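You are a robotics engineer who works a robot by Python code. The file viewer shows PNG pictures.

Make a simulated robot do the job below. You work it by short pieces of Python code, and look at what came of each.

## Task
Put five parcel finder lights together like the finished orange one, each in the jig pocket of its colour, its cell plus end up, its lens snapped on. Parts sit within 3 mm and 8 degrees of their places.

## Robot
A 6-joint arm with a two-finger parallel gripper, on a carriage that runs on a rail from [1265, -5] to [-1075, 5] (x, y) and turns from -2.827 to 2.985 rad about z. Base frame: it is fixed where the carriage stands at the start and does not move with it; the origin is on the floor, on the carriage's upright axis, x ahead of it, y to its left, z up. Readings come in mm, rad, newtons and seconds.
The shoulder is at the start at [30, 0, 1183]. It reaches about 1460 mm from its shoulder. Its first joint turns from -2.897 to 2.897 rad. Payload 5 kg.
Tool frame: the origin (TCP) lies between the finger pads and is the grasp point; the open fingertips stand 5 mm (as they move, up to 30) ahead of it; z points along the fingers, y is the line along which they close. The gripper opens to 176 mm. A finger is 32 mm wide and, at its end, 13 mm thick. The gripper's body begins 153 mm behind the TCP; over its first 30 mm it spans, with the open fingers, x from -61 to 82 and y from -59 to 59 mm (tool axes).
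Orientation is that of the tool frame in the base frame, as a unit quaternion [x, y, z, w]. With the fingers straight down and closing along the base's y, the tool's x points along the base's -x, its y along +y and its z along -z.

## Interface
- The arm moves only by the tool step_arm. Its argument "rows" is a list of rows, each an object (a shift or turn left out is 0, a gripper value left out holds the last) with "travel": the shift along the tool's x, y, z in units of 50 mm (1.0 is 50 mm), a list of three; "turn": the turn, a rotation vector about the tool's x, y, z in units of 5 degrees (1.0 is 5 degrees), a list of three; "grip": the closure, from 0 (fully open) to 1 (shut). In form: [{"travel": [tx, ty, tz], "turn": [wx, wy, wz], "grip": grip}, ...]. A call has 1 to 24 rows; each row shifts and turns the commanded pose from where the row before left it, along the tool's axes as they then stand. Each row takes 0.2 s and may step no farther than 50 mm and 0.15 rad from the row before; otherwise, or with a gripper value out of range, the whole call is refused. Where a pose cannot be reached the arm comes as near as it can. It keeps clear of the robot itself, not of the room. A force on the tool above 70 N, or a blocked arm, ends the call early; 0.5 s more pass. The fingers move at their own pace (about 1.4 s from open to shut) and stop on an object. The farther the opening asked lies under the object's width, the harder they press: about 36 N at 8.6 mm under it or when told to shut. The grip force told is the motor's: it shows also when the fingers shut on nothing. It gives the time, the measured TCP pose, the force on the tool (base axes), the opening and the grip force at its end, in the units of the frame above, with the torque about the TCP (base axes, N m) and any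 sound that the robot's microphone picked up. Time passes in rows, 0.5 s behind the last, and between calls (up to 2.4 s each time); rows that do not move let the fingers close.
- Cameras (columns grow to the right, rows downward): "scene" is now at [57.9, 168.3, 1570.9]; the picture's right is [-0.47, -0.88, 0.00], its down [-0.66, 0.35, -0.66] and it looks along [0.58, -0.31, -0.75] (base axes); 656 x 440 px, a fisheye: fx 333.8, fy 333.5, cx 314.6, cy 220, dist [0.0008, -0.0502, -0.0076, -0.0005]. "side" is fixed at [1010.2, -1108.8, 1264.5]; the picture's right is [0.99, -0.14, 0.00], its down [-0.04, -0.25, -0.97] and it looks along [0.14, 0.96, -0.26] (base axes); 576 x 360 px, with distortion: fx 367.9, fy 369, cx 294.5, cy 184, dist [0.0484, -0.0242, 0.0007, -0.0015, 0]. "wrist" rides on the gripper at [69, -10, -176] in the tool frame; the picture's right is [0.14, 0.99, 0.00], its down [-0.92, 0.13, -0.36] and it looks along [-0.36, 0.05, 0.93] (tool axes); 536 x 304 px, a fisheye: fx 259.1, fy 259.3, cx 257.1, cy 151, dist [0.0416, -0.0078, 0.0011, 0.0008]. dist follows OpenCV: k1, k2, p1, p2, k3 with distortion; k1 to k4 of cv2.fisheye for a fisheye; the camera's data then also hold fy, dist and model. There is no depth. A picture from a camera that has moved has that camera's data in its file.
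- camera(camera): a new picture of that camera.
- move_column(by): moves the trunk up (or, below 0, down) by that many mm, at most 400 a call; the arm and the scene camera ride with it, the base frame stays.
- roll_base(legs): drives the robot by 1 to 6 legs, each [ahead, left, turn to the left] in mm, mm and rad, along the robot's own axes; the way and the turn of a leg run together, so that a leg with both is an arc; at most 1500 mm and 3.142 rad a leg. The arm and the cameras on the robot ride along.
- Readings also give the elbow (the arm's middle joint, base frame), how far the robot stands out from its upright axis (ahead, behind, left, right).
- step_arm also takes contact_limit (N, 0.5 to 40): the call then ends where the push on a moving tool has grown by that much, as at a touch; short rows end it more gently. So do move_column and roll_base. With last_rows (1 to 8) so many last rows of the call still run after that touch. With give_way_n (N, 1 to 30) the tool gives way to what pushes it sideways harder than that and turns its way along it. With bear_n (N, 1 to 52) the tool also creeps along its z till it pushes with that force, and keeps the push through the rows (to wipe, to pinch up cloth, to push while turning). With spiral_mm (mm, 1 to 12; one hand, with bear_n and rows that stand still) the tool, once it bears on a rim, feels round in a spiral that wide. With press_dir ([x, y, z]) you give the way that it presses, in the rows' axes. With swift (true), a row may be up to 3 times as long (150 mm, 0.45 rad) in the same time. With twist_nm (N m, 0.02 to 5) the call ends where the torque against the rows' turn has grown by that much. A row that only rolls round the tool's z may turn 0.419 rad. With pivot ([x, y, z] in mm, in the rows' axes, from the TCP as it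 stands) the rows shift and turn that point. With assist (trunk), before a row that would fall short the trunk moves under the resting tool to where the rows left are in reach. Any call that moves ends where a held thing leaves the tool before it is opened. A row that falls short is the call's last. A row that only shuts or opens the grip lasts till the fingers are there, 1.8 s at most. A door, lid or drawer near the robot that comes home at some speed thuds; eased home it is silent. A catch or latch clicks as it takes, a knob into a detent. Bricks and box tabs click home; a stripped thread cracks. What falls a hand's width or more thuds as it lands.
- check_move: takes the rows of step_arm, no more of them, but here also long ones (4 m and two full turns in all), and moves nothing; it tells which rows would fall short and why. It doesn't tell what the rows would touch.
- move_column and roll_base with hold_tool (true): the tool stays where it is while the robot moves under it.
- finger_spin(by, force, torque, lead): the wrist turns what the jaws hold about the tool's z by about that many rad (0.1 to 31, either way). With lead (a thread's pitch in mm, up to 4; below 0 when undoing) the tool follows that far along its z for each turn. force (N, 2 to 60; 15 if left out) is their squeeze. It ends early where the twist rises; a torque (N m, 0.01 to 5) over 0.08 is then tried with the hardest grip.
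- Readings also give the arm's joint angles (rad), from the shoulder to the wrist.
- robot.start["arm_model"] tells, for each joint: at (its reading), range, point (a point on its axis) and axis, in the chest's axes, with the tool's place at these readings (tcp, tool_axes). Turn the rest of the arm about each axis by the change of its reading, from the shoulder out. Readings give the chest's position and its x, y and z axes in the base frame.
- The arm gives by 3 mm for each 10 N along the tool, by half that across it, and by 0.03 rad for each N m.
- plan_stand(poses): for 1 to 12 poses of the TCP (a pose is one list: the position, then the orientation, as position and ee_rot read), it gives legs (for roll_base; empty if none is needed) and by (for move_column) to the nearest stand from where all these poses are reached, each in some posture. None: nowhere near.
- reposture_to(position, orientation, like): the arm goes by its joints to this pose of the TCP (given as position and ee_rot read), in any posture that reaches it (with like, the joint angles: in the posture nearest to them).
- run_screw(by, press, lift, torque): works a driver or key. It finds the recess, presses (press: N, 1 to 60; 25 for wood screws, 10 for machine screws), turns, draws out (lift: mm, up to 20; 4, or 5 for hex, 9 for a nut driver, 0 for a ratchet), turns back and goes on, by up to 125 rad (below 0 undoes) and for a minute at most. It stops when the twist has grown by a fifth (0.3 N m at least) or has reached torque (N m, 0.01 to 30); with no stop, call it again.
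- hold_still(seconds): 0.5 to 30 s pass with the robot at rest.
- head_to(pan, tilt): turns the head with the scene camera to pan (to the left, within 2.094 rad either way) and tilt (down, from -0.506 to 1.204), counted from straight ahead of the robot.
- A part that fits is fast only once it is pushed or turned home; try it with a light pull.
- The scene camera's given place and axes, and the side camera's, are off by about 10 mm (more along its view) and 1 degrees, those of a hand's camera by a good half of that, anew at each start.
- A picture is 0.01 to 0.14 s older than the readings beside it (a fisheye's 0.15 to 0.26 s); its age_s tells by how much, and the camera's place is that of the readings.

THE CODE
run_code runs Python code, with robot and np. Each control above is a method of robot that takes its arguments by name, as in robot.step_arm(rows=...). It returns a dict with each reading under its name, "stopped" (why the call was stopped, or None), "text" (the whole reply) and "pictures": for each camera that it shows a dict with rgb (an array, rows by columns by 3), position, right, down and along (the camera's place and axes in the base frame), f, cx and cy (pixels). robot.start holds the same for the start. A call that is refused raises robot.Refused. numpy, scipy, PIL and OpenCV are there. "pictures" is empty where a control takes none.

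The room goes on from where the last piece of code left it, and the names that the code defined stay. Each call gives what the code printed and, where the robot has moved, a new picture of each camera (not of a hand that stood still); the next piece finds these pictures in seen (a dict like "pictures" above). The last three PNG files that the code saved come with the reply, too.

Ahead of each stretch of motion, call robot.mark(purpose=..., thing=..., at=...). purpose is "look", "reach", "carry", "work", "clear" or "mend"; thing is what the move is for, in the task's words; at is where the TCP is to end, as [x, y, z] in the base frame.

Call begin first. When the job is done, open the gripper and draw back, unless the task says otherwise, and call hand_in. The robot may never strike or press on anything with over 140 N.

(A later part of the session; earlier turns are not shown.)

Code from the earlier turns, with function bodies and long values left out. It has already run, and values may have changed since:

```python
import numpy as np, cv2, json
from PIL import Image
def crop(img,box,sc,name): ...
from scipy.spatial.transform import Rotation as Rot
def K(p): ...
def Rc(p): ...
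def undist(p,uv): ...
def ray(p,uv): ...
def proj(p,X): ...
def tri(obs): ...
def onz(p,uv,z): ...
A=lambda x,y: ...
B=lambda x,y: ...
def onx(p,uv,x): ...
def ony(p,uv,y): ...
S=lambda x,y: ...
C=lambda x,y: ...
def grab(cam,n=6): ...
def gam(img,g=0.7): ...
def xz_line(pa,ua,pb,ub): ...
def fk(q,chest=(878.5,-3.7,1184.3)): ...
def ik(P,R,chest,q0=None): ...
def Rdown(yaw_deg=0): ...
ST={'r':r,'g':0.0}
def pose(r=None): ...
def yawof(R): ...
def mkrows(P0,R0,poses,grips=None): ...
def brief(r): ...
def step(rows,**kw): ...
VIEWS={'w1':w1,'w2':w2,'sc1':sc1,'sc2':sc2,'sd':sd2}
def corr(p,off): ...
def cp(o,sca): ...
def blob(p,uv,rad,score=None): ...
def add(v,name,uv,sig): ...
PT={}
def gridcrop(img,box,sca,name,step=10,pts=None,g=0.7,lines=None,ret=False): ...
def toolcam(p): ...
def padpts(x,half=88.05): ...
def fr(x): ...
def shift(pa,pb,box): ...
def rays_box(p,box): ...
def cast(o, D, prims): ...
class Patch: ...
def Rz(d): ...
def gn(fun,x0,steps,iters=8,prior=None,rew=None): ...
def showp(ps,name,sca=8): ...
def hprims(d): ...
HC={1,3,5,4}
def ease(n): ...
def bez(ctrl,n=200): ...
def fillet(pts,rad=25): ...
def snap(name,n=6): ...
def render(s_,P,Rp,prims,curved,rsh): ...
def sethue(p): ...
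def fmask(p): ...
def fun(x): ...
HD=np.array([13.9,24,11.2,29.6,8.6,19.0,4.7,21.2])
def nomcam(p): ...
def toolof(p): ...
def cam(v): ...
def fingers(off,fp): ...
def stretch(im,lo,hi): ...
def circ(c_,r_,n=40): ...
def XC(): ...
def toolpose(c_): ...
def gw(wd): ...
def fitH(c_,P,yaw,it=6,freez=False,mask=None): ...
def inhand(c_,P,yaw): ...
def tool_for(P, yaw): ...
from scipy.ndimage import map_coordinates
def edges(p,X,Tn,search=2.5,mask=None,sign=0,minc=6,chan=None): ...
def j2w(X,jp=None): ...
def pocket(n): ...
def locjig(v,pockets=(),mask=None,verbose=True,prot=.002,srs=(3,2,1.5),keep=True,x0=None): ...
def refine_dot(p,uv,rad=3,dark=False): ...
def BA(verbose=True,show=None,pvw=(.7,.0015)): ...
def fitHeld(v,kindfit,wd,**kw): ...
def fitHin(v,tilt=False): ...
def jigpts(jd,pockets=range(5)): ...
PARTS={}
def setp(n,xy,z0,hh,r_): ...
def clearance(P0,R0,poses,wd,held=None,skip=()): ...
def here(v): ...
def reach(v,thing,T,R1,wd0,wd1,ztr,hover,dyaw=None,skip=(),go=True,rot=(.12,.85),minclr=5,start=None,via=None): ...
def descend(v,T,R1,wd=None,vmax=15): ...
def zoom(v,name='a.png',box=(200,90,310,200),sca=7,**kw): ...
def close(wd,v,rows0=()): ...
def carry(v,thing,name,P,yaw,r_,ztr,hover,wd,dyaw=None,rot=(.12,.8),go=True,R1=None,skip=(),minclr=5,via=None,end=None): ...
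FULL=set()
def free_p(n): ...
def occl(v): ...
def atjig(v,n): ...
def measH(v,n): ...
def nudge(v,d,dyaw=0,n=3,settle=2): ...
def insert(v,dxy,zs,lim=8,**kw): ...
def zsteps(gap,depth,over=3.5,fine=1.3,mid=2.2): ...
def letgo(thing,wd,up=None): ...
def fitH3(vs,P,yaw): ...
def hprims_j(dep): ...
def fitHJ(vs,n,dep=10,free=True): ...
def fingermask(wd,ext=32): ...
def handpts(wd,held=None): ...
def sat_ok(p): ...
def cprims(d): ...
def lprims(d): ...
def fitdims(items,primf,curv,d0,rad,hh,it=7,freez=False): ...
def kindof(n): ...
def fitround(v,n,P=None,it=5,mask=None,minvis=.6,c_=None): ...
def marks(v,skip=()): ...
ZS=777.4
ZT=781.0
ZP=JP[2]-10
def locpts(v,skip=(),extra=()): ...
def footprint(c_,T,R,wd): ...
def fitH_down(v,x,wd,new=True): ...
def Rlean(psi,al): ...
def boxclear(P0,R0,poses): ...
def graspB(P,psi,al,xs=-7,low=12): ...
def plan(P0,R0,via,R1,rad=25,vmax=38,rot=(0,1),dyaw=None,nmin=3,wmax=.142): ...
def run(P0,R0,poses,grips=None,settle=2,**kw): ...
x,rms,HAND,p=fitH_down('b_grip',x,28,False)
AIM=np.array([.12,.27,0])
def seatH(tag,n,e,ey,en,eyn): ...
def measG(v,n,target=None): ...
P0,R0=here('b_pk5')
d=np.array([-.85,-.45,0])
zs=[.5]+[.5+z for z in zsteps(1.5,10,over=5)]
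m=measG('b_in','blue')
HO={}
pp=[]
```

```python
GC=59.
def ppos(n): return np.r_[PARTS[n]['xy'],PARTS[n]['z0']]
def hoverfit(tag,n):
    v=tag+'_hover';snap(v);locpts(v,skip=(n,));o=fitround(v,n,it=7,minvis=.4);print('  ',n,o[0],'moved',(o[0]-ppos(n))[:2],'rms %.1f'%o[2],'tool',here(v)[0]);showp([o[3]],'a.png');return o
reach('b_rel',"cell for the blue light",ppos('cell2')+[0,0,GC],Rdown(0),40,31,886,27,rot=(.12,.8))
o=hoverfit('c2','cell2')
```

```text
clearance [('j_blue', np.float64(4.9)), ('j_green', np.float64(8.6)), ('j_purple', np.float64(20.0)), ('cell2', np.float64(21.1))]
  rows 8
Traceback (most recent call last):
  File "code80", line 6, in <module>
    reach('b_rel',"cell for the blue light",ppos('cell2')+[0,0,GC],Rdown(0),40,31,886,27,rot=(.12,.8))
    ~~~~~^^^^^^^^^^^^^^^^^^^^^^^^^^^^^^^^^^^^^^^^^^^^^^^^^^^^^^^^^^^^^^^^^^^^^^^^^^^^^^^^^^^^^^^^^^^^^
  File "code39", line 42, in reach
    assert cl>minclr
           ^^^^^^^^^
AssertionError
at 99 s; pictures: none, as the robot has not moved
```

```python
reach('b_rel',"cell for the blue light",ppos('cell2')+[0,0,GC],Rdown(0),40,31,886,27,rot=(.12,.8),minclr=4)
o=hoverfit('c2','cell2')
```

```text
clearance [('j_blue', np.float64(4.9)), ('j_green', np.float64(8.6)), ('j_purple', np.float64(20.0)), ('cell2', np.float64(21.1))]
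  rows 8
t 101.0 P [1770.6   23.2  867.2] yaw 0.00 lean(0.34,-0.11) F [0.1, -0.3, 0.1] M [-0.02, 0.03, -0.02] w 31.1 gf 0.1 stop: None
    ['mean force: [0.63, 0.21, -0.72]']
  err vs aim [-2.1 -0.1  0.2] [-0.11, -0.34, -0.0]
  loc c2_hover ['cell1', 'led1', 'led2', 'led3', 'cell5', 'led5'] res [-0.0, 0.1, 0.0, -0.0, -0.0, -0.1, 0.1, -0.0, -0.0, -0.1, -0.2, -0.0] tool [1769.2   23.   867.6]
   cell2 [1772.9   23.1  781. ] moved [ 0.1 -0.1] rms 4.8 tool [1769.2   23.   867.6]
at 101 s; pictures: scene, wrist, side, a.png
```

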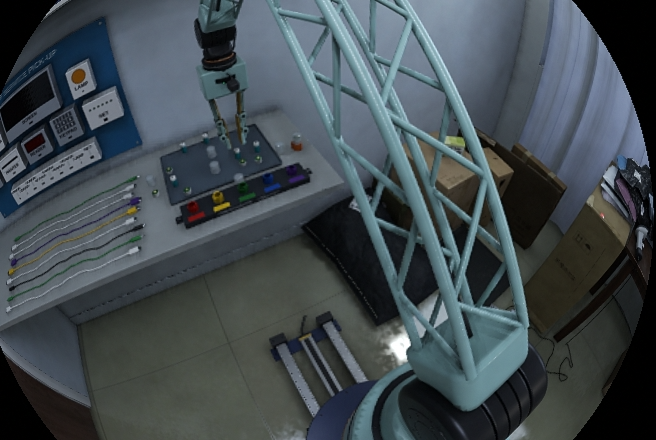

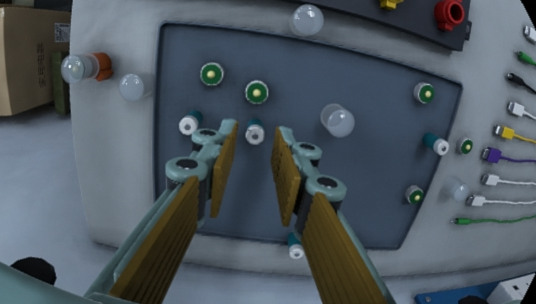

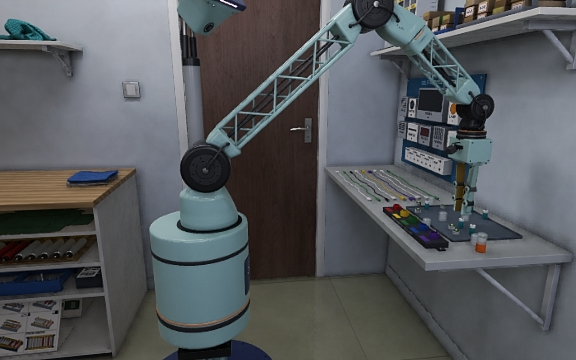

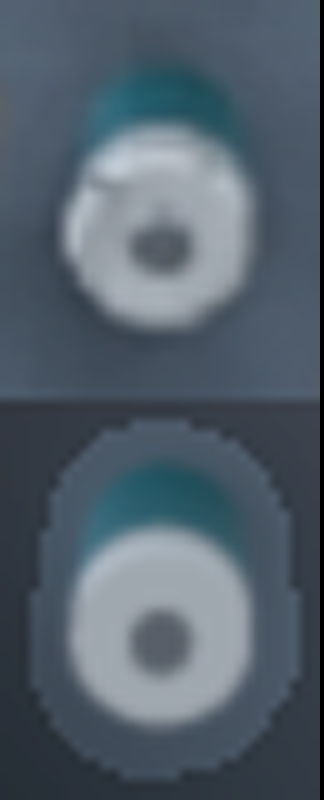

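```python
o4=fitround('c2_hover','led4',it=8);print(o4[0],o4[2]);PARTS['led4']['xy']=o4[0][:2];PT['Mled4']=o4[0]+[0,0,12]
def fit_at(v,n,P,new=True):
    if new: snap(v)
    locpts(v,skip=(n,));o=fitround(v,n,P=P,it=6,minvis=.3);ih=inhand(cam(v),o[0],0);print('  ',v,o[0],'rms %.1f'%o[2],'in tool',ih[0].round(2).tolist());return o,ih
def pick(tag,n,o,G,yaw,wclose,wexp):
    global HAND
    descend(tag+'_hover',o[0]+[0,0,G],Rdown(yaw))
    o2,ih=fit_at(tag+'_down',n,o[0])
    if not(o2[2]<10 and abs(ih[0][:2]).max()<2.5 and abs(ST['r']['wrist_force'][2])<2.5 and abs(ih[0][2]-G)<2.2): showp([o2[3]],'a.png');print('CHECK');return False
    close(wclose,tag+'_grip');o3,HAND=fit_at(tag+'_grip',n,o2[0],False);showp([o2[3],o3[3]],'a.png')
    return abs(ST['r']['grip_width']-wexp)<2
print(pick('c2','cell2',o,GC,0,7.5,16.7))
```

```text
[1829.   239.5  781. ] 8.510582799345508
t 102.3 P [1773.4   23.4  839.4] yaw -0.11 lean(0.46,-0.12) F [0.0, -0.7, -0.4] M [0.01, 0.03, -0.01] w 31.1 gf 0.1 stop: None
  err vs aim [ 0.5  0.3 -0.6] [-0.11, -0.46, -0.11]
  loc c2_down ['cell1', 'led1', 'led2', 'led3', 'led4', 'cell5', 'led5'] res [0.1, 0.1, -0.1, 0.0, 0.0, -0.2, 0.2, 0.0, -0.0, -0.1, 0.0, -0.1, -0.1, 0.1] tool [1772.3   23.9  839.6]
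   c2_down [1772.8   23.2  781. ] rms 5.4 in tool [-0.16, -0.59, 58.62]
t 103.3 P [1773.5   23.4  839. ] yaw -0.11 lean(-0.11,0.11) F [-0.5, -0.3, 0.0] M [0.0, 0.03, -0.01] w 17.0 gf 24.4 stop: None
    ['mean force: [-0.19, -0.14, 0.02]']
  loc c2_grip ['cell1', 'led1', 'led2', 'led3', 'led4', 'cell5', 'led5'] res [0.1, 0.1, -0.1, -0.1, 0.1, -0.2, 0.1, -0.0, -0.0, -0.0, 0.0, 0.0, -0.1, 0.2] tool [1772.5   23.9  839.4]
   c2_grip [1773.    23.2  781. ] rms 7.0 in tool [-0.62, -0.84, 58.37]
True
at 103 s; pictures: scene, wrist, side, a.png
```

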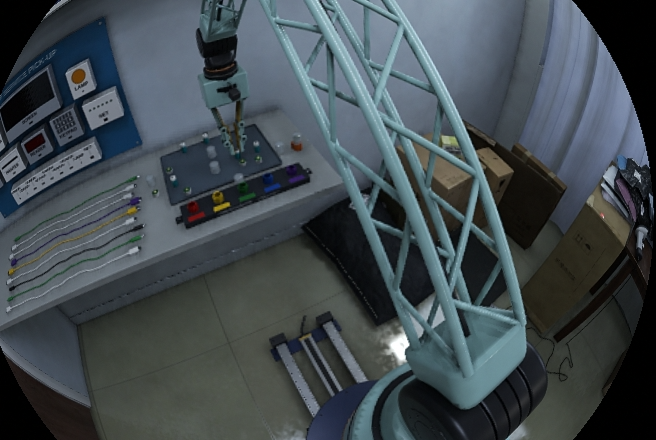

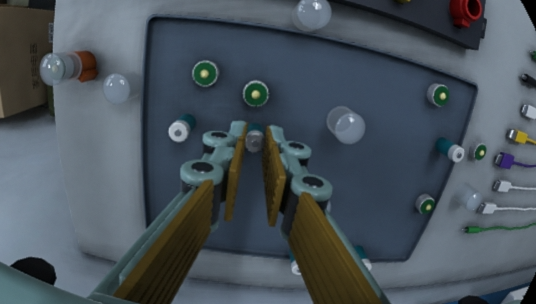

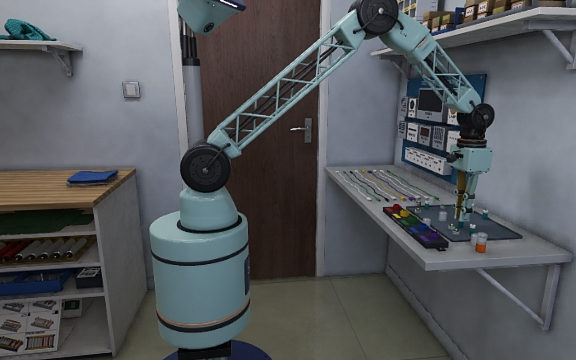

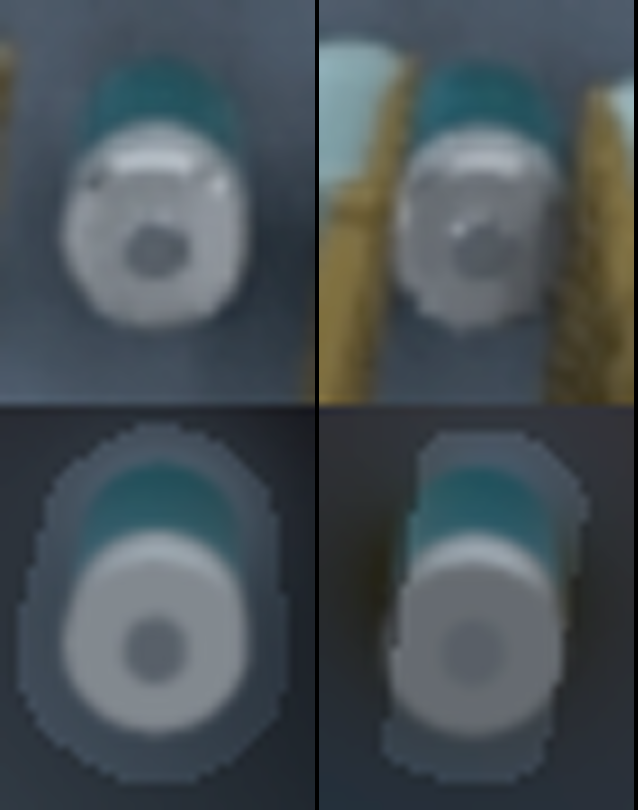

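```python
def sethand(tag,Pdown):
    global HAND
    Pt,Rt=here(tag+'_grip');q=Rt.T@(Pdown-Pt);q[1]=0
    Rp=Rt.T@Rz(0);ax=Rp[:,2].copy();ax[1]=0;ax/=np.linalg.norm(ax)   # pads align the part across their gap
    Rp=Rot.align_vectors([ax],[Rp[:,2]])[0].as_matrix()@Rp;HAND=(q,Rp);print('  HAND',q.round(2).tolist())
sethand('c2',np.array([1772.8,23.2,ZT]))
HO['blue']=np.array([.1,.15,0])
def neck(n): return pocket(n)+np.r_[HO[n][:2],19.6]
def upright(yaw=0):
    R=Rdown(yaw);a=R@HAND[1][:,2];return Rot.align_vectors([[0,0,1]],[a])[0].as_matrix()@R
carry('c2_grip',"cell into the blue housing",'cell2',neck('blue'),0,8.4,897,9,17,R1=upright(),end=24)
m=measG('c2_pk','blue',neck('blue'))
def overlay(v,n,circs,name='a.png',box=(232,105,280,165),sca=14,lo=5,hi=150):
    c_=cam(v);Pt,Rt=here(v);Pp=Pt+Rt@HAND[0];Rp=Rt@HAND[1]
    ln=[(proj(c_,Pp+circ([0,0,z],r_)@Rp.T),(255,255,0)) for z,r_ in circs]+[proj(c_,circ(neck(n),r_)) for r_ in(8.7,11.2)]
    im=stretch(VIEWS[v]['f32'],lo,hi);Image.fromarray(np.hstack([gridcrop(im,box,sca,None,g=.7,ret=True),gridcrop(im,box,sca,None,g=.7,ret=True,lines=ln)])).save(name)
CIR=[(0,8.4),(32.7,8.4),(34.8,2.9)]
overlay('c2_pk','blue',CIR)
```

```text
HAND [-0.46, 0.0, 58.37]
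  clearance [('j_blue', np.float64(8.6)), ('led2', np.float64(14.9)), ('cell1', np.float64(28.0)), ('led1', np.float64(34.5))]
  rows 8
t 105.6 P [1611.8  -14.1  881.2] yaw 0.34 lean(0.11,0.11) F [0.0, 0.8, 0.2] M [0.0, -0.03, 0.0] w 17.0 gf 24.4 stop: None
    ['mean force: [-0.15, -0.33, -0.53]']
  err vs aim [ 1.7 -0.2 -1.2] [0.11, -0.22, 0.34]
c2_pk n 180 180 rms 0.11 dv [-0.9  1.   1. ] [-0.0, -0.01, 0.0]
  offset [1.07, -0.15, 7.83]
at 106 s; pictures: scene, wrist, side, a.png
```

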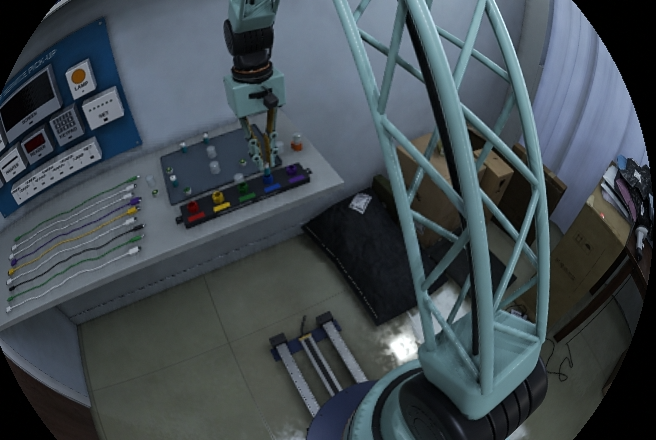

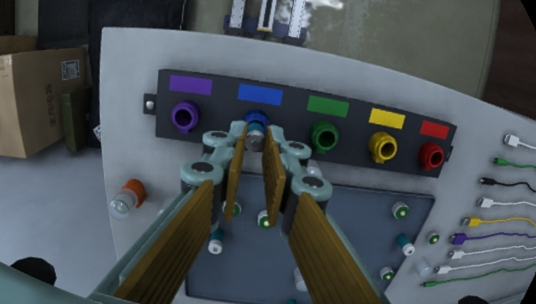

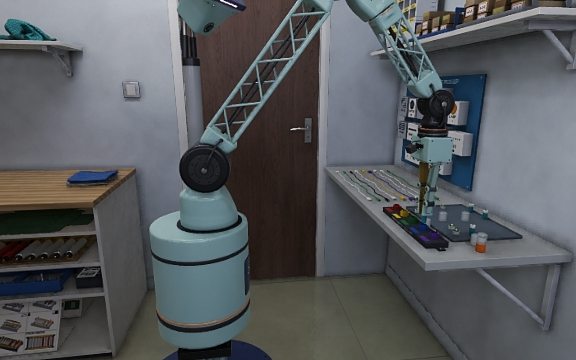

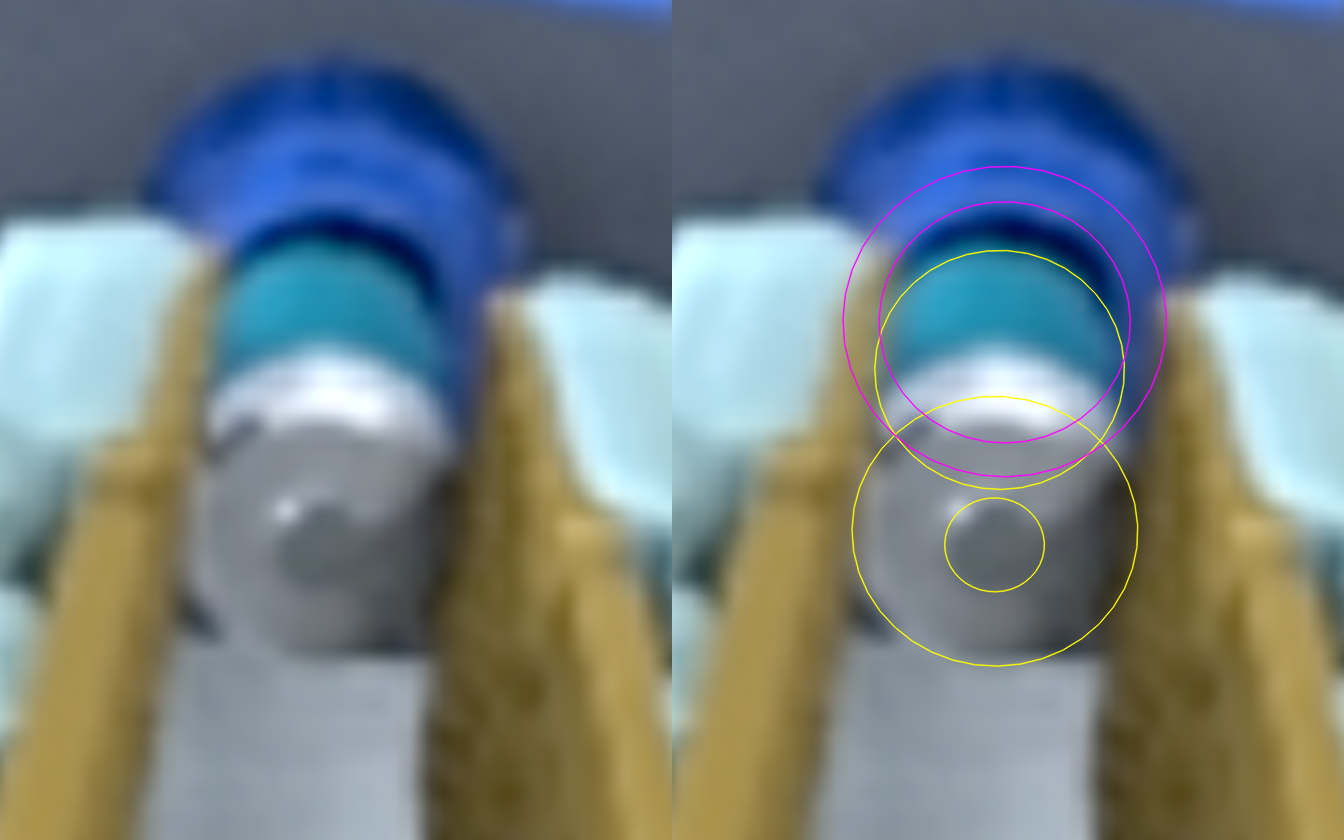

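```python
X_=XC();u0=proj(X_,HAND[0]+HAND[1]@[-8.4,0,0])[0];u1=proj(X_,HAND[0]+HAND[1]@[-8.4,0,32.7-8.53])[0];u2=proj(X_,HAND[0]+HAND[1]@[8.4,0,32.7])[0];print(u0,u1,u2)
c_=cam('c2_pk');print('bore near edge',proj(c_,neck('blue')-[8.7,0,0]),'jig-level edge',proj(c_,pocket('blue')+np.r_[HO['blue'][:2],0]-[14,0,0]))
for v in('c2_grip','c2_pk'):
    im=VIEWS[v]['f32'];print(v)
    for vv in range(106,156):
        uu=u0[0]+(vv-u0[1])*(u2[0]-u0[0])/(u2[1]-u0[1]);print(vv,[int(np.mean([map_coordinates(im[...,k],[[vv],[uu+d]],order=1)[0] for d in(-1,0,1)])) for k in range(3)],end=' | ')
    print()
```

```text
[256.2 122.5] [256.1 129.9] [253.1 152. ]
bore near edge [[256.6 119. ]] jig-level edge [[257.4 109.3]]
c2_grip
106 [48, 64, 65] | 107 [36, 47, 54] | 108 [33, 42, 52] | 109 [34, 43, 53] | 110 [34, 44, 54] | 111 [37, 46, 58] | 112 [41, 51, 64] | 113 [44, 54, 68] | 114 [45, 56, 70] | 115 [46, 57, 71] | 116 [45, 56, 70] | 117 [45, 56, 69] | 118 [45, 55, 68] | 119 [44, 54, 67] | 120 [43, 54, 66] | 121 [42, 54, 66] | 122 [37, 53, 65] | 123 [26, 50, 60] | 124 [18, 49, 59] | 125 [16, 52, 61] | 126 [17, 54, 64] | 127 [16, 54, 64] | 128 [17, 54, 64] | 129 [34, 65, 76] | 130 [69, 92, 102] | 131 [107, 122, 132] | 132 [119, 130, 139] | 133 [142, 151, 160] | 134 [129, 137, 145] | 135 [87, 94, 101] | 136 [74, 81, 87] | 137 [75, 80, 86] | 138 [78, 84, 90] | 139 [82, 88, 95] | 140 [79, 86, 93] | 141 [63, 69, 77] | 142 [54, 60, 68] | 143 [53, 59, 66] | 144 [53, 59, 65] | 145 [52, 58, 64] | 146 [55, 61, 66] | 147 [68, 73, 79] | 148 [72, 77, 82] | 149 [73, 77, 83] | 150 [71, 76, 82] | 151 [65, 70, 77] | 152 [47, 53, 61] | 153 [35, 43, 52] | 154 [31, 39, 49] | 155 [32, 41, 51] | 
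c2_pk
106 [32, 37, 47] | 107 [31, 37, 47] | 108 [28, 35, 50] | 109 [20, 30, 53] | 110 [9, 22, 53] | 111 [7, 22, 59] | 112 [7, 24, 67] | 113 [12, 32, 82] | 114 [19, 41, 99] | 115 [19, 43, 105] | 116 [14, 38, 101] | 117 [14, 39, 102] | 118 [21, 46, 109] | 119 [20, 42, 97] | 120 [6, 23, 63] | 121 [0, 8, 34] | 122 [1, 25, 43] | 123 [13, 51, 70] | 124 [18, 67, 88] | 125 [15, 68, 91] | 126 [13, 68, 90] | 127 [13, 67, 89] | 128 [15, 66, 87] | 129 [35, 77, 97] | 130 [76, 105, 123] | 131 [119, 137, 153] | 132 [131, 143, 157] | 133 [144, 154, 166] | 134 [121, 130, 139] | 135 [77, 83, 90] | 136 [64, 69, 75] | 137 [64, 69, 74] | 138 [65, 69, 75] | 139 [68, 73, 79] | 140 [67, 73, 79] | 141 [52, 57, 62] | 142 [42, 47, 51] | 143 [40, 45, 48] | 144 [39, 44, 46] | 145 [38, 42, 45] | 146 [40, 43, 46] | 147 [47, 51, 54] | 148 [51, 54, 58] | 149 [50, 53, 57] | 150 [48, 52, 55] | 151 [47, 52, 56] | 152 [62, 69, 74] | 153 [70, 78, 84] | 154 [72, 80, 87] | 155 [71, 79, 86] |
at 106 s; pictures: none, as the robot has not moved
```

```python
HO['blue']=np.array([.45,.15,0])
def place(tag,n,target,depth,tol=.5,lim=4,gap=2.0,over=4,bias=(-.2,0),circs=None,fine=1.1,mid=3.,m=None,maxn=2):
    v=tag+'_pk'
    if m is None:
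        Pt,Rt=here(v);m=Pt+Rt@HAND[0]-target
    for k in range(maxn):
        nudge(v,[-m[0]+(bias[0] if k==0 else 0),-m[1],min(0,(gap if k==0 else gap-.8)-m[2])],0,n=3 if k==0 else 2);v=tag+'_pk%d'%(k+2);m=measG(v,n,target)
        if np.linalg.norm(m[:2])<tol: break
    if np.linalg.norm(m[:2])>tol+.25: print('NOT CENTRED');return v,m
    insert(v,(-m[0]+bias[0],-m[1]),zsteps(max(m[2],0),depth,over=over,fine=fine,mid=mid),lim=lim)
    v=tag+'_in';m=measG(v,n,target)
    if circs: overlay(v,n,circs)
    return v,m
v,m=place('c2','blue',neck('blue'),23.6,circs=CIR)
```

```text
t 106.7 P [1610.8  -15.1  876.8] yaw 0.34 lean(0.11,0.11) F [-0.1, 0.9, 0.1] M [0.02, 0.04, -0.05] w 17.0 gf 24.5 stop: None
    ['mean force: [0.18, 0.11, -0.09]']
c2_pk2 n 180 180 rms 0.11 dv [ 0.1 -0.5 -0.5] [0.0, -0.0, 0.04]
  offset [0.08, -1.1, 3.18]
t 107.6 P [1609.9  -13.9  874.4] yaw 0.34 lean(0.11,0.11) F [-0.5, -0.5, -0.2] M [0.02, 0.0, -0.01] w 17.0 gf 24.4 stop: None
    ['mean force: [-0.08, 0.09, 0.03]']
c2_pk3 n 180 180 rms 0.11 dv [-0.2 -0.5 -0.1] [0.0, 0.01, -0.01]
  offset [-1.06, -0.37, 1.76]
NOT CENTRED
at 108 s; pictures: scene, wrist, side
```

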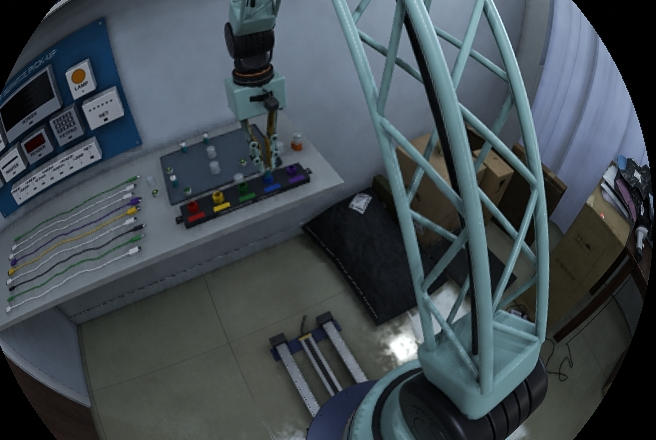

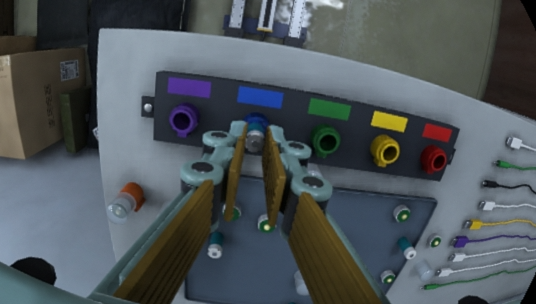

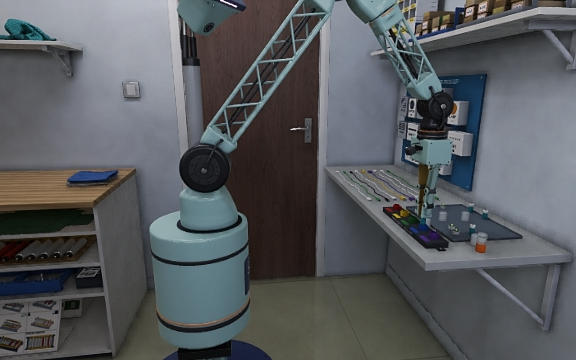

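```python
for k in range(2):
    r=robot.hold_still(seconds=1.0);ST['r']=r;print(r['position'],r['joint angles']);m=measG('c2_h%d'%k,'blue',neck('blue'))
overlay('c2_h1','blue',CIR)
```

```text
[1609.8, -13.9, 874.4] [0.012, 0.569, 0.0, 1.943, 0.005, 0.628, -0.026]
c2_h0 n 180 180 rms 0.11 dv [-0.2 -0.4 -0.2] [0.0, 0.0, -0.01]
  offset [-1.21, -0.34, 1.86]
[1609.8, -13.9, 874.4] [0.012, 0.569, 0.0, 1.943, 0.005, 0.628, -0.026]
c2_h1 n 180 180 rms 0.11 dv [-0.2 -0.4 -0.2] [0.0, 0.0, -0.01]
  offset [-1.22, -0.36, 1.88]
at 110 s; pictures: scene, wrist, side, a.png
```

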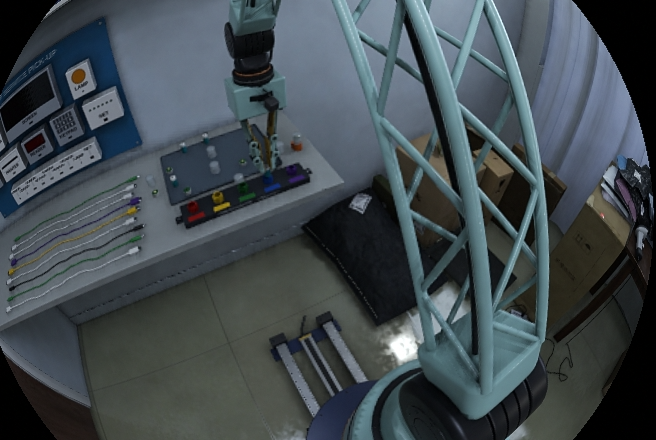

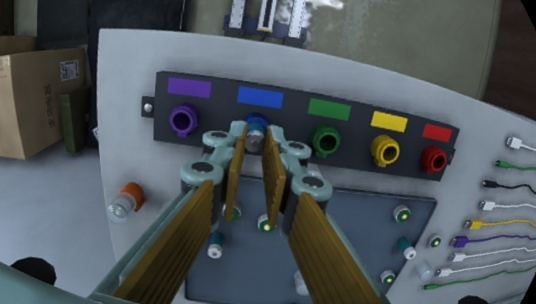

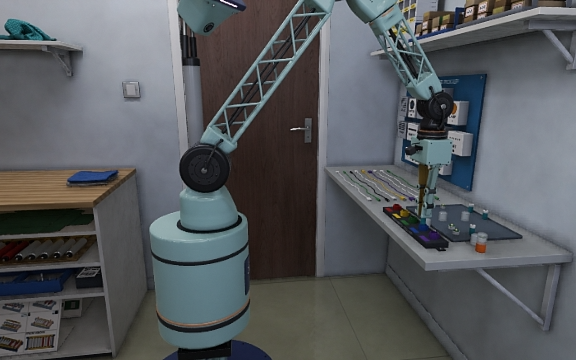

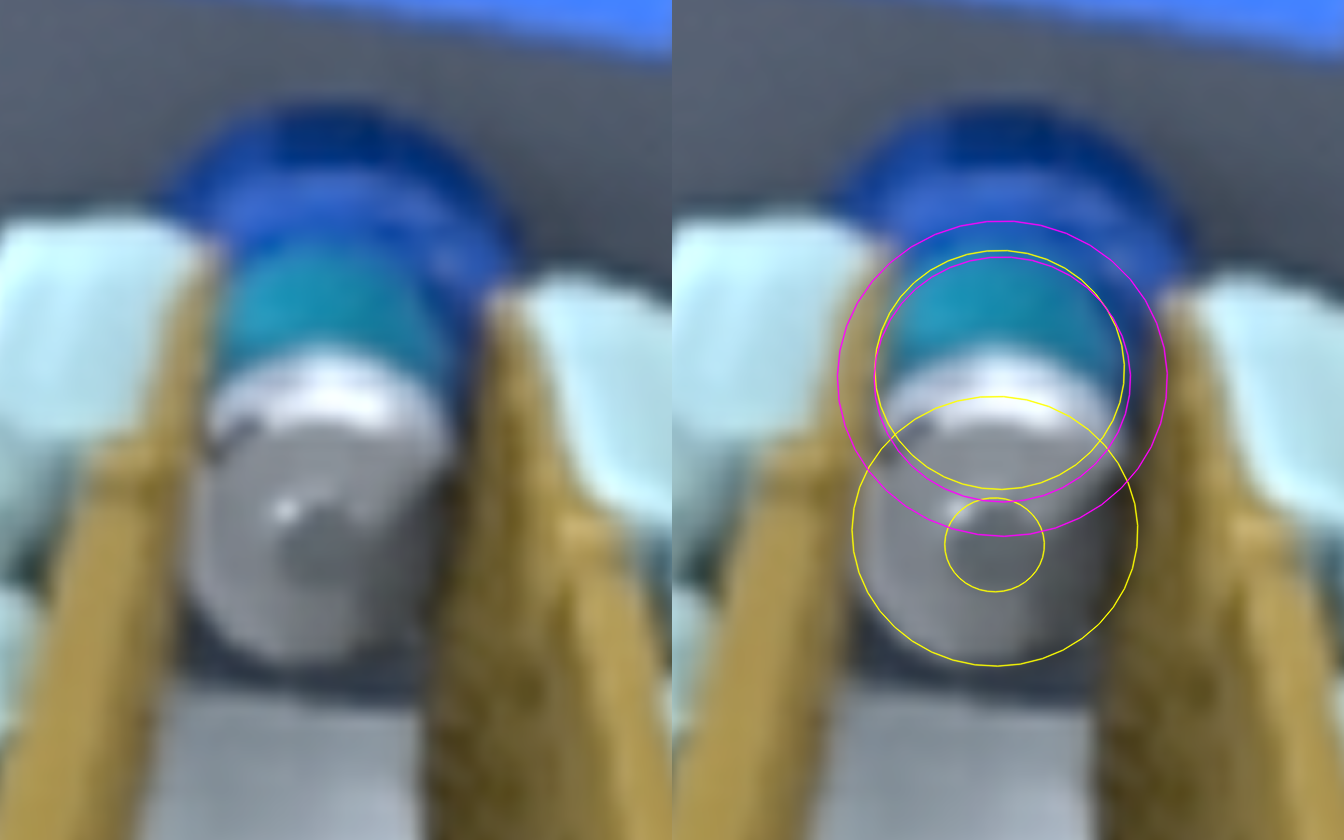

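```python
def goin(v,m,depth,lim=3,over=4,fine=1.1,mid=3.,bias=(-.1,0),lead=.3):
    P0,R0=here(v);d=np.r_[-m[0]+bias[0],-m[1]+bias[1],0];gap=max(m[2],0)
    zs=[lead]+[lead+z for z in zsteps(max(gap-lead,0),depth,over=over,fine=fine,mid=mid)]
    return step(mkrows(P0,R0,[(P0+d-[0,0,z],R0) for z in zs][:24]),contact_limit=lim)
goin('c2_h1',m,23.6,bias=(-.15,.05))
m=measG('c2_in','blue',neck('blue'));overlay('c2_in','blue',CIR)
```

```text
t 113.0 P [1610.3  -13.7  848.9] yaw 0.34 lean(0.11,0.11) F [0.5, 0.2, -0.4] M [0.0, -0.02, -0.01] w 17.0 gf 24.7 stop: stopped in row 14: the force on the tool changed by as much as was asked; the commanded pose now lies on the row's line, as far along as the tool got
    ["stopped in row 14: the force on the tool changed by as much as was asked; the commanded pose now lies on the row's line, as far along as the tool got"]
c2_in n 180 180 rms 0.11 dv [-0.5 -0.8 -0.3] [0.0, -0.01, 0.03]
  offset [-0.38, 0.62, -23.82]
at 113 s; pictures: scene, wrist, side, a.png
```

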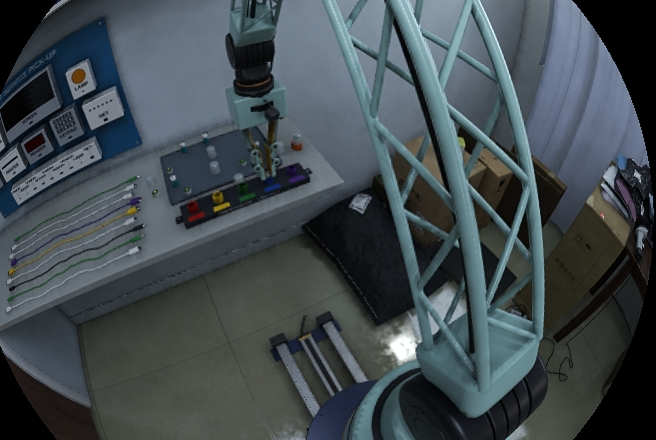

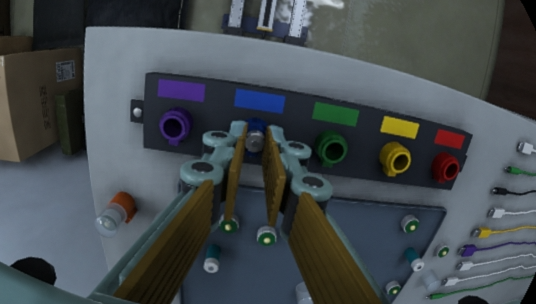

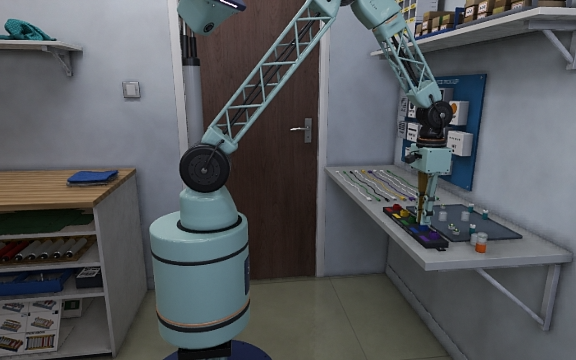

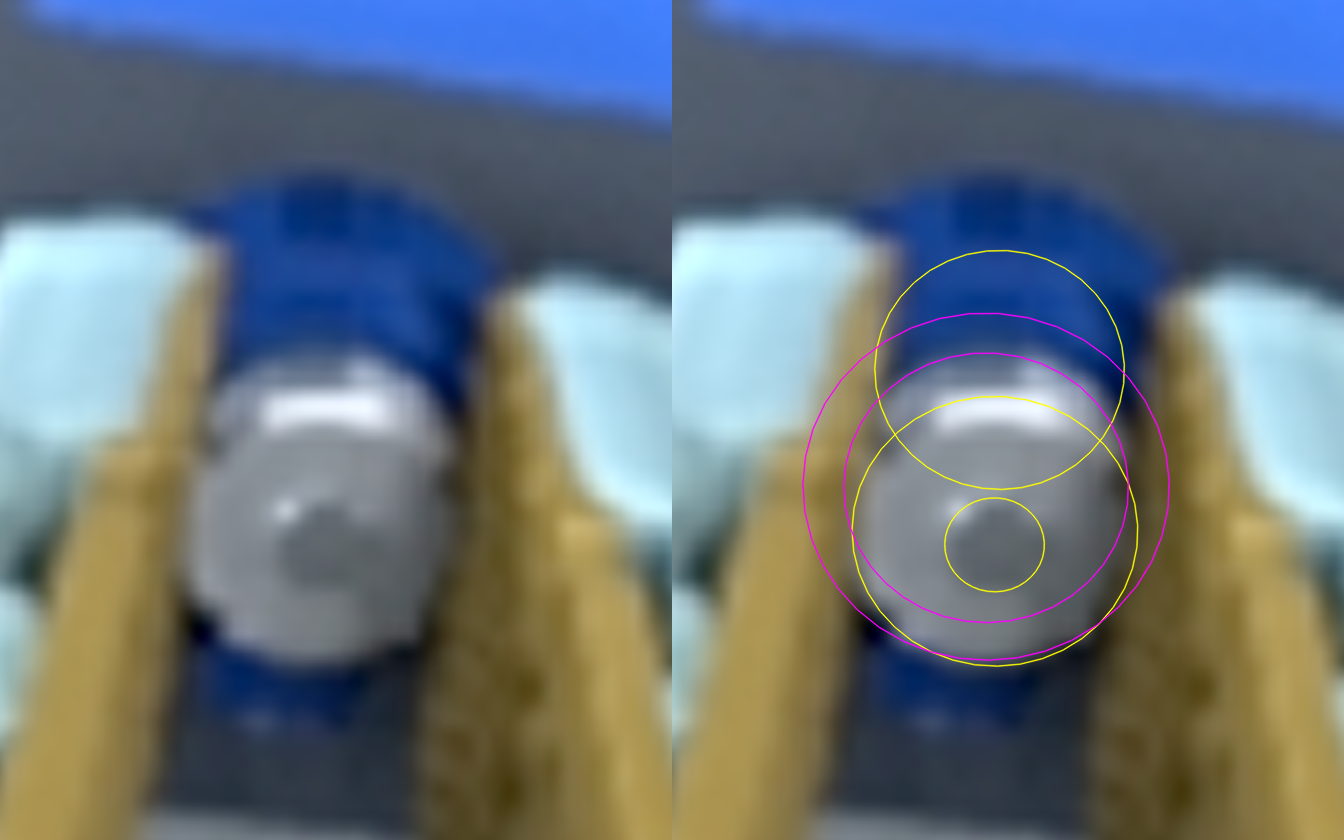

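```python
def released(tag,thing,n,wd,top,r_=15):
    letgo(thing,wd);PARTS['j_'+n]['top']=top;atjig(tag+'_rel',n)
def reach2(v,thing,n,G,yaw,wd0,wd1,hover,ztr,own,**kw):
    ps_=reach(v,thing,ppos(n)+[0,0,G],Rdown(yaw),wd0,wd1,ztr,hover,go=False,skip=(own,),**kw)
    return reach(v,thing,ppos(n)+[0,0,G],Rdown(yaw),wd0,wd1,ztr,hover,skip=(own,),**kw)
def pick(tag,n,o,G,yaw,wclose,wexp):
    descend(tag+'_hover',o[0]+[0,0,G],Rdown(yaw))
    o2,ih=fit_at(tag+'_down',n,o[0])
    if not(o2[2]<11 and abs(ih[0][:2]).max()<2.5 and abs(ST['r']['wrist_force'][2])<2.5 and abs(ih[0][2]-G)<2.4): showp([o2[3]],'a.png');print('CHECK');return False
    close(wclose,tag+'_grip');locpts(tag+'_grip',skip=(n,));sethand(tag,o2[0]);showp([o2[3]],'a.png')
    return abs(ST['r']['grip_width']-wexp)<2
released('c2',"cell in the blue housing",'blue',31,ZP+40);zoom('c2_rel','b.png',g=.6)
reach('c2_rel',"cell for the purple light",ppos('cell1')+[0,0,GC],Rdown(0),31,31,884,27,skip=('j_blue',))
o=hoverfit('c1','cell1')
if o[2]<9 and np.linalg.norm((o[0]-ppos('cell1'))[:2])<2: print(pick('c1','cell1',o,GC,0,7.5,16.7))
```

```text
t 113.8 P [1610.3  -13.7  848.8] yaw 0.34 lean(0.11,0.11) F [0.5, -0.3, -0.2] M [-0.02, 0.0, -0.03] w 31.4 gf 0.0 stop: None
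    ['mean force: [0.09, 0.22, 0.21]']
c2_rel n 180 180 rms 0.12 dv [-0.5 -0.8 -0.2] [0.0, -0.01, 0.02]
  clearance [('cell1', np.float64(19.1)), ('j_green', np.float64(27.8)), ('j_purple', np.float64(29.3)), ('lens1', np.float64(33.2))]
  rows 7
t 115.9 P [1774.8  -44.8  864.6] yaw 0.00 lean(0.11,-0.11) F [-0.4, -0.6, -0.1] M [0.0, 0.01, 0.02] w 31.4 gf 0.1 stop: None
    ['mean force: [0.3, -0.18, -0.74]']
  err vs aim [ 2.4 -3.9 -2.4] [-0.11, -0.11, -0.0]
  loc c1_hover ['led1', 'led2', 'led3', 'cell4', 'cell5', 'led5'] res [-0.0, -0.1, 0.1, -0.0, -0.0, 0.0, 0.1, 0.1, -0.0, -0.1, -0.1, -0.0] tool [1772.9  -43.9  865.5]
   cell1 [1772.6  -41.   781. ] moved [ 0.1 -0.1] rms 5.3 tool [1772.9  -43.9  865.5]
t 116.9 P [1774.3  -39.7  842.6] yaw 0.00 lean(0.11,-0.11) F [0.0, 0.0, 0.2] M [-0.01, 0.01, 0.03] w 31.4 gf 0.1 stop: None
  err vs aim [1.7 1.3 2.6] [-0.11, -0.11, -0.0]
  loc c1_down ['led1', 'led2', 'led3', 'cell4', 'led4', 'cell5', 'led5'] res [-0.1, 0.0, 0.1, -0.1, 0.0, 0.0, -0.1, 0.2, 0.0, -0.1, -0.0, -0.1, -0.3, -0.1] tool [1773.8  -39.5  841.5]
   c1_down [1772.5  -40.9  781. ] rms 6.3 in tool [1.38, -1.26, 60.49]
t 117.8 P [1774.3  -39.8  842.4] yaw 0.00 lean(0.11,-0.11) F [0.7, 0.2, -0.6] M [-0.06, -0.02, -0.02] w 17.1 gf 29.4 stop: None
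    ['mean force: [-0.12, -0.31, 0.04]']
  loc c1_grip ['led1', 'led2', 'led3', 'cell4', 'led4', 'cell5', 'led5'] res [-0.1, 0.0, 0.1, -0.0, -0.0, 0.0, 0.1, 0.2, -0.1, -0.0, -0.1, -0.2, -0.4, -0.0] tool [1774.3  -39.3  841.1]
  HAND [1.81, 0.0, 60.07]
True
at 118 s; pictures: scene, wrist, side, b.png, a.png
```

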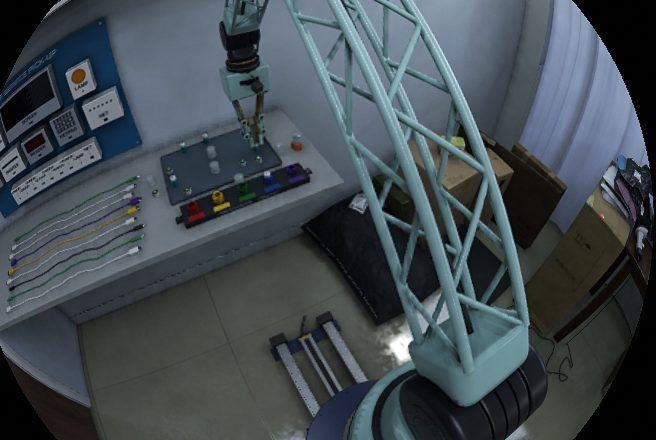

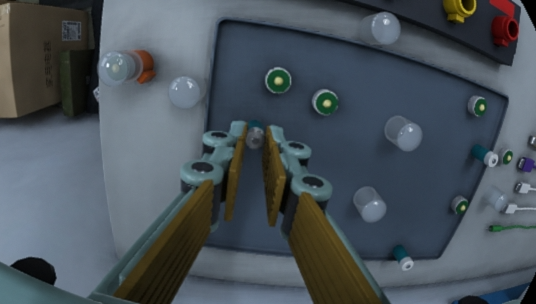

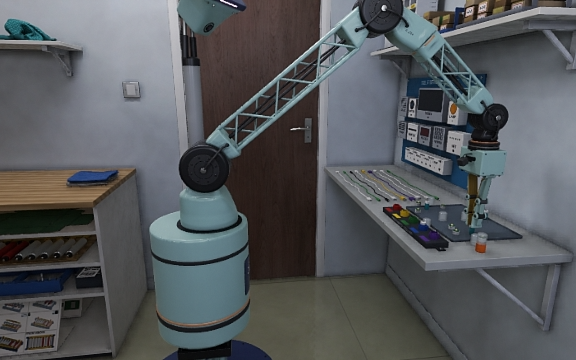

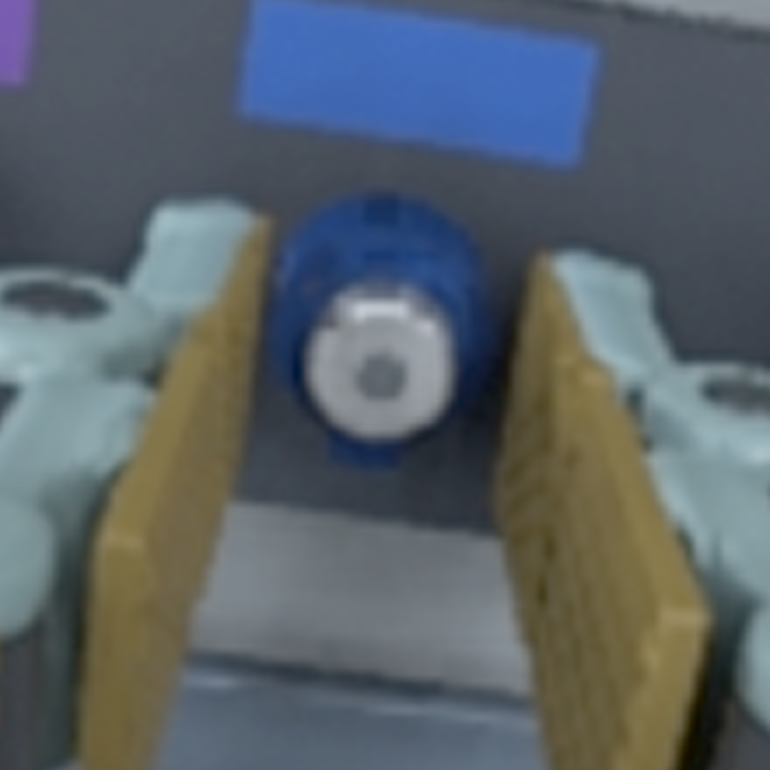

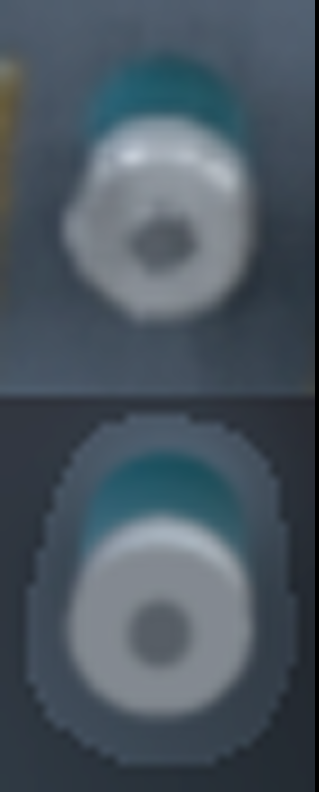

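```python
def place(tag,n,target,depth,circs,lim=3,tol=1.25,gap=1.8,over=4,**kw):
    v=tag+'_pk';m=measG(v,n,target)
    nudge(v,[-.85*m[0],-.85*m[1],min(0,gap-m[2])],0,n=3);v=tag+'_pk2';m=measG(v,n,target);overlay(v,n,circs,'b.png')
    if np.linalg.norm(m[:2])>tol:
        nudge(v,[-.9*m[0],-.9*m[1],min(0,gap-.5-m[2])],0,n=2);v=tag+'_pk3';m=measG(v,n,target)
        if np.linalg.norm(m[:2])>tol: print('NOT CENTRED');return v,m
    goin(v,m,depth,lim=lim,over=over,**kw)
    v=tag+'_in';m=measG(v,n,target);overlay(v,n,circs);return v,m
carry('c1_grip',"cell into the purple housing",'cell1',neck('purple'),0,8.4,900,9,17,R1=upright(),end=24)
v,m=place('c1','purple',neck('purple'),23.8,CIR)
```

```text
clearance [('j_purple', np.float64(8.6)), ('led1', np.float64(26.8)), ('lens1', np.float64(30.9)), ('led2', np.float64(34.8))]
  rows 8
t 120.1 P [1610.9  -85.1  885. ] yaw -0.00 lean(0.00,0.11) F [-0.4, -0.5, 0.1] M [0.02, 0.0, 0.01] w 17.1 gf 29.6 stop: None
    ['mean force: [-0.17, 0.18, -0.48]']
  err vs aim [-1.   0.7  0.9] [0.11, 0.07, 0.0]
c1_pk n 180 180 rms 0.12 dv [-0.8  1.  -0.4] [-0.0, -0.01, -0.18]
  offset [-1.28, 1.11, 9.46]
t 121.2 P [1612.6  -86.2  878.6] yaw -0.00 lean(0.00,0.23) F [0.1, 0.0, -0.9] M [0.02, 0.0, 0.03] w 17.1 gf 29.8 stop: None
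    ['mean force: [0.04, -0.28, -0.41]']
c1_pk2 n 180 180 rms 0.12 dv [0.3 0.4 0.5] [0.0, -0.01, -0.06]
  offset [0.14, -0.36, 3.02]
t 124.5 P [1613.3  -84.7  851.5] yaw 0.00 lean(-0.11,0.23) F [-0.3, 1.3, 0.3] M [0.01, -0.02, 0.03] w 17.1 gf 30.2 stop: stopped in row 14: the force on the tool changed by as much as was asked; the commanded pose now lies on the row's line, as far along as the tool got
    ["stopped in row 14: the force on the tool changed by as much as was asked; the commanded pose now lies on the row's line, as far along as the tool got"]
c1_in n 180 180 rms 0.11 dv [-0.3  0.2  0.4] [0.0, -0.05, -0.0]
  offset [0.23, 0.12, -24.08]
at 124 s; pictures: scene, wrist, side, b.png, a.png
```

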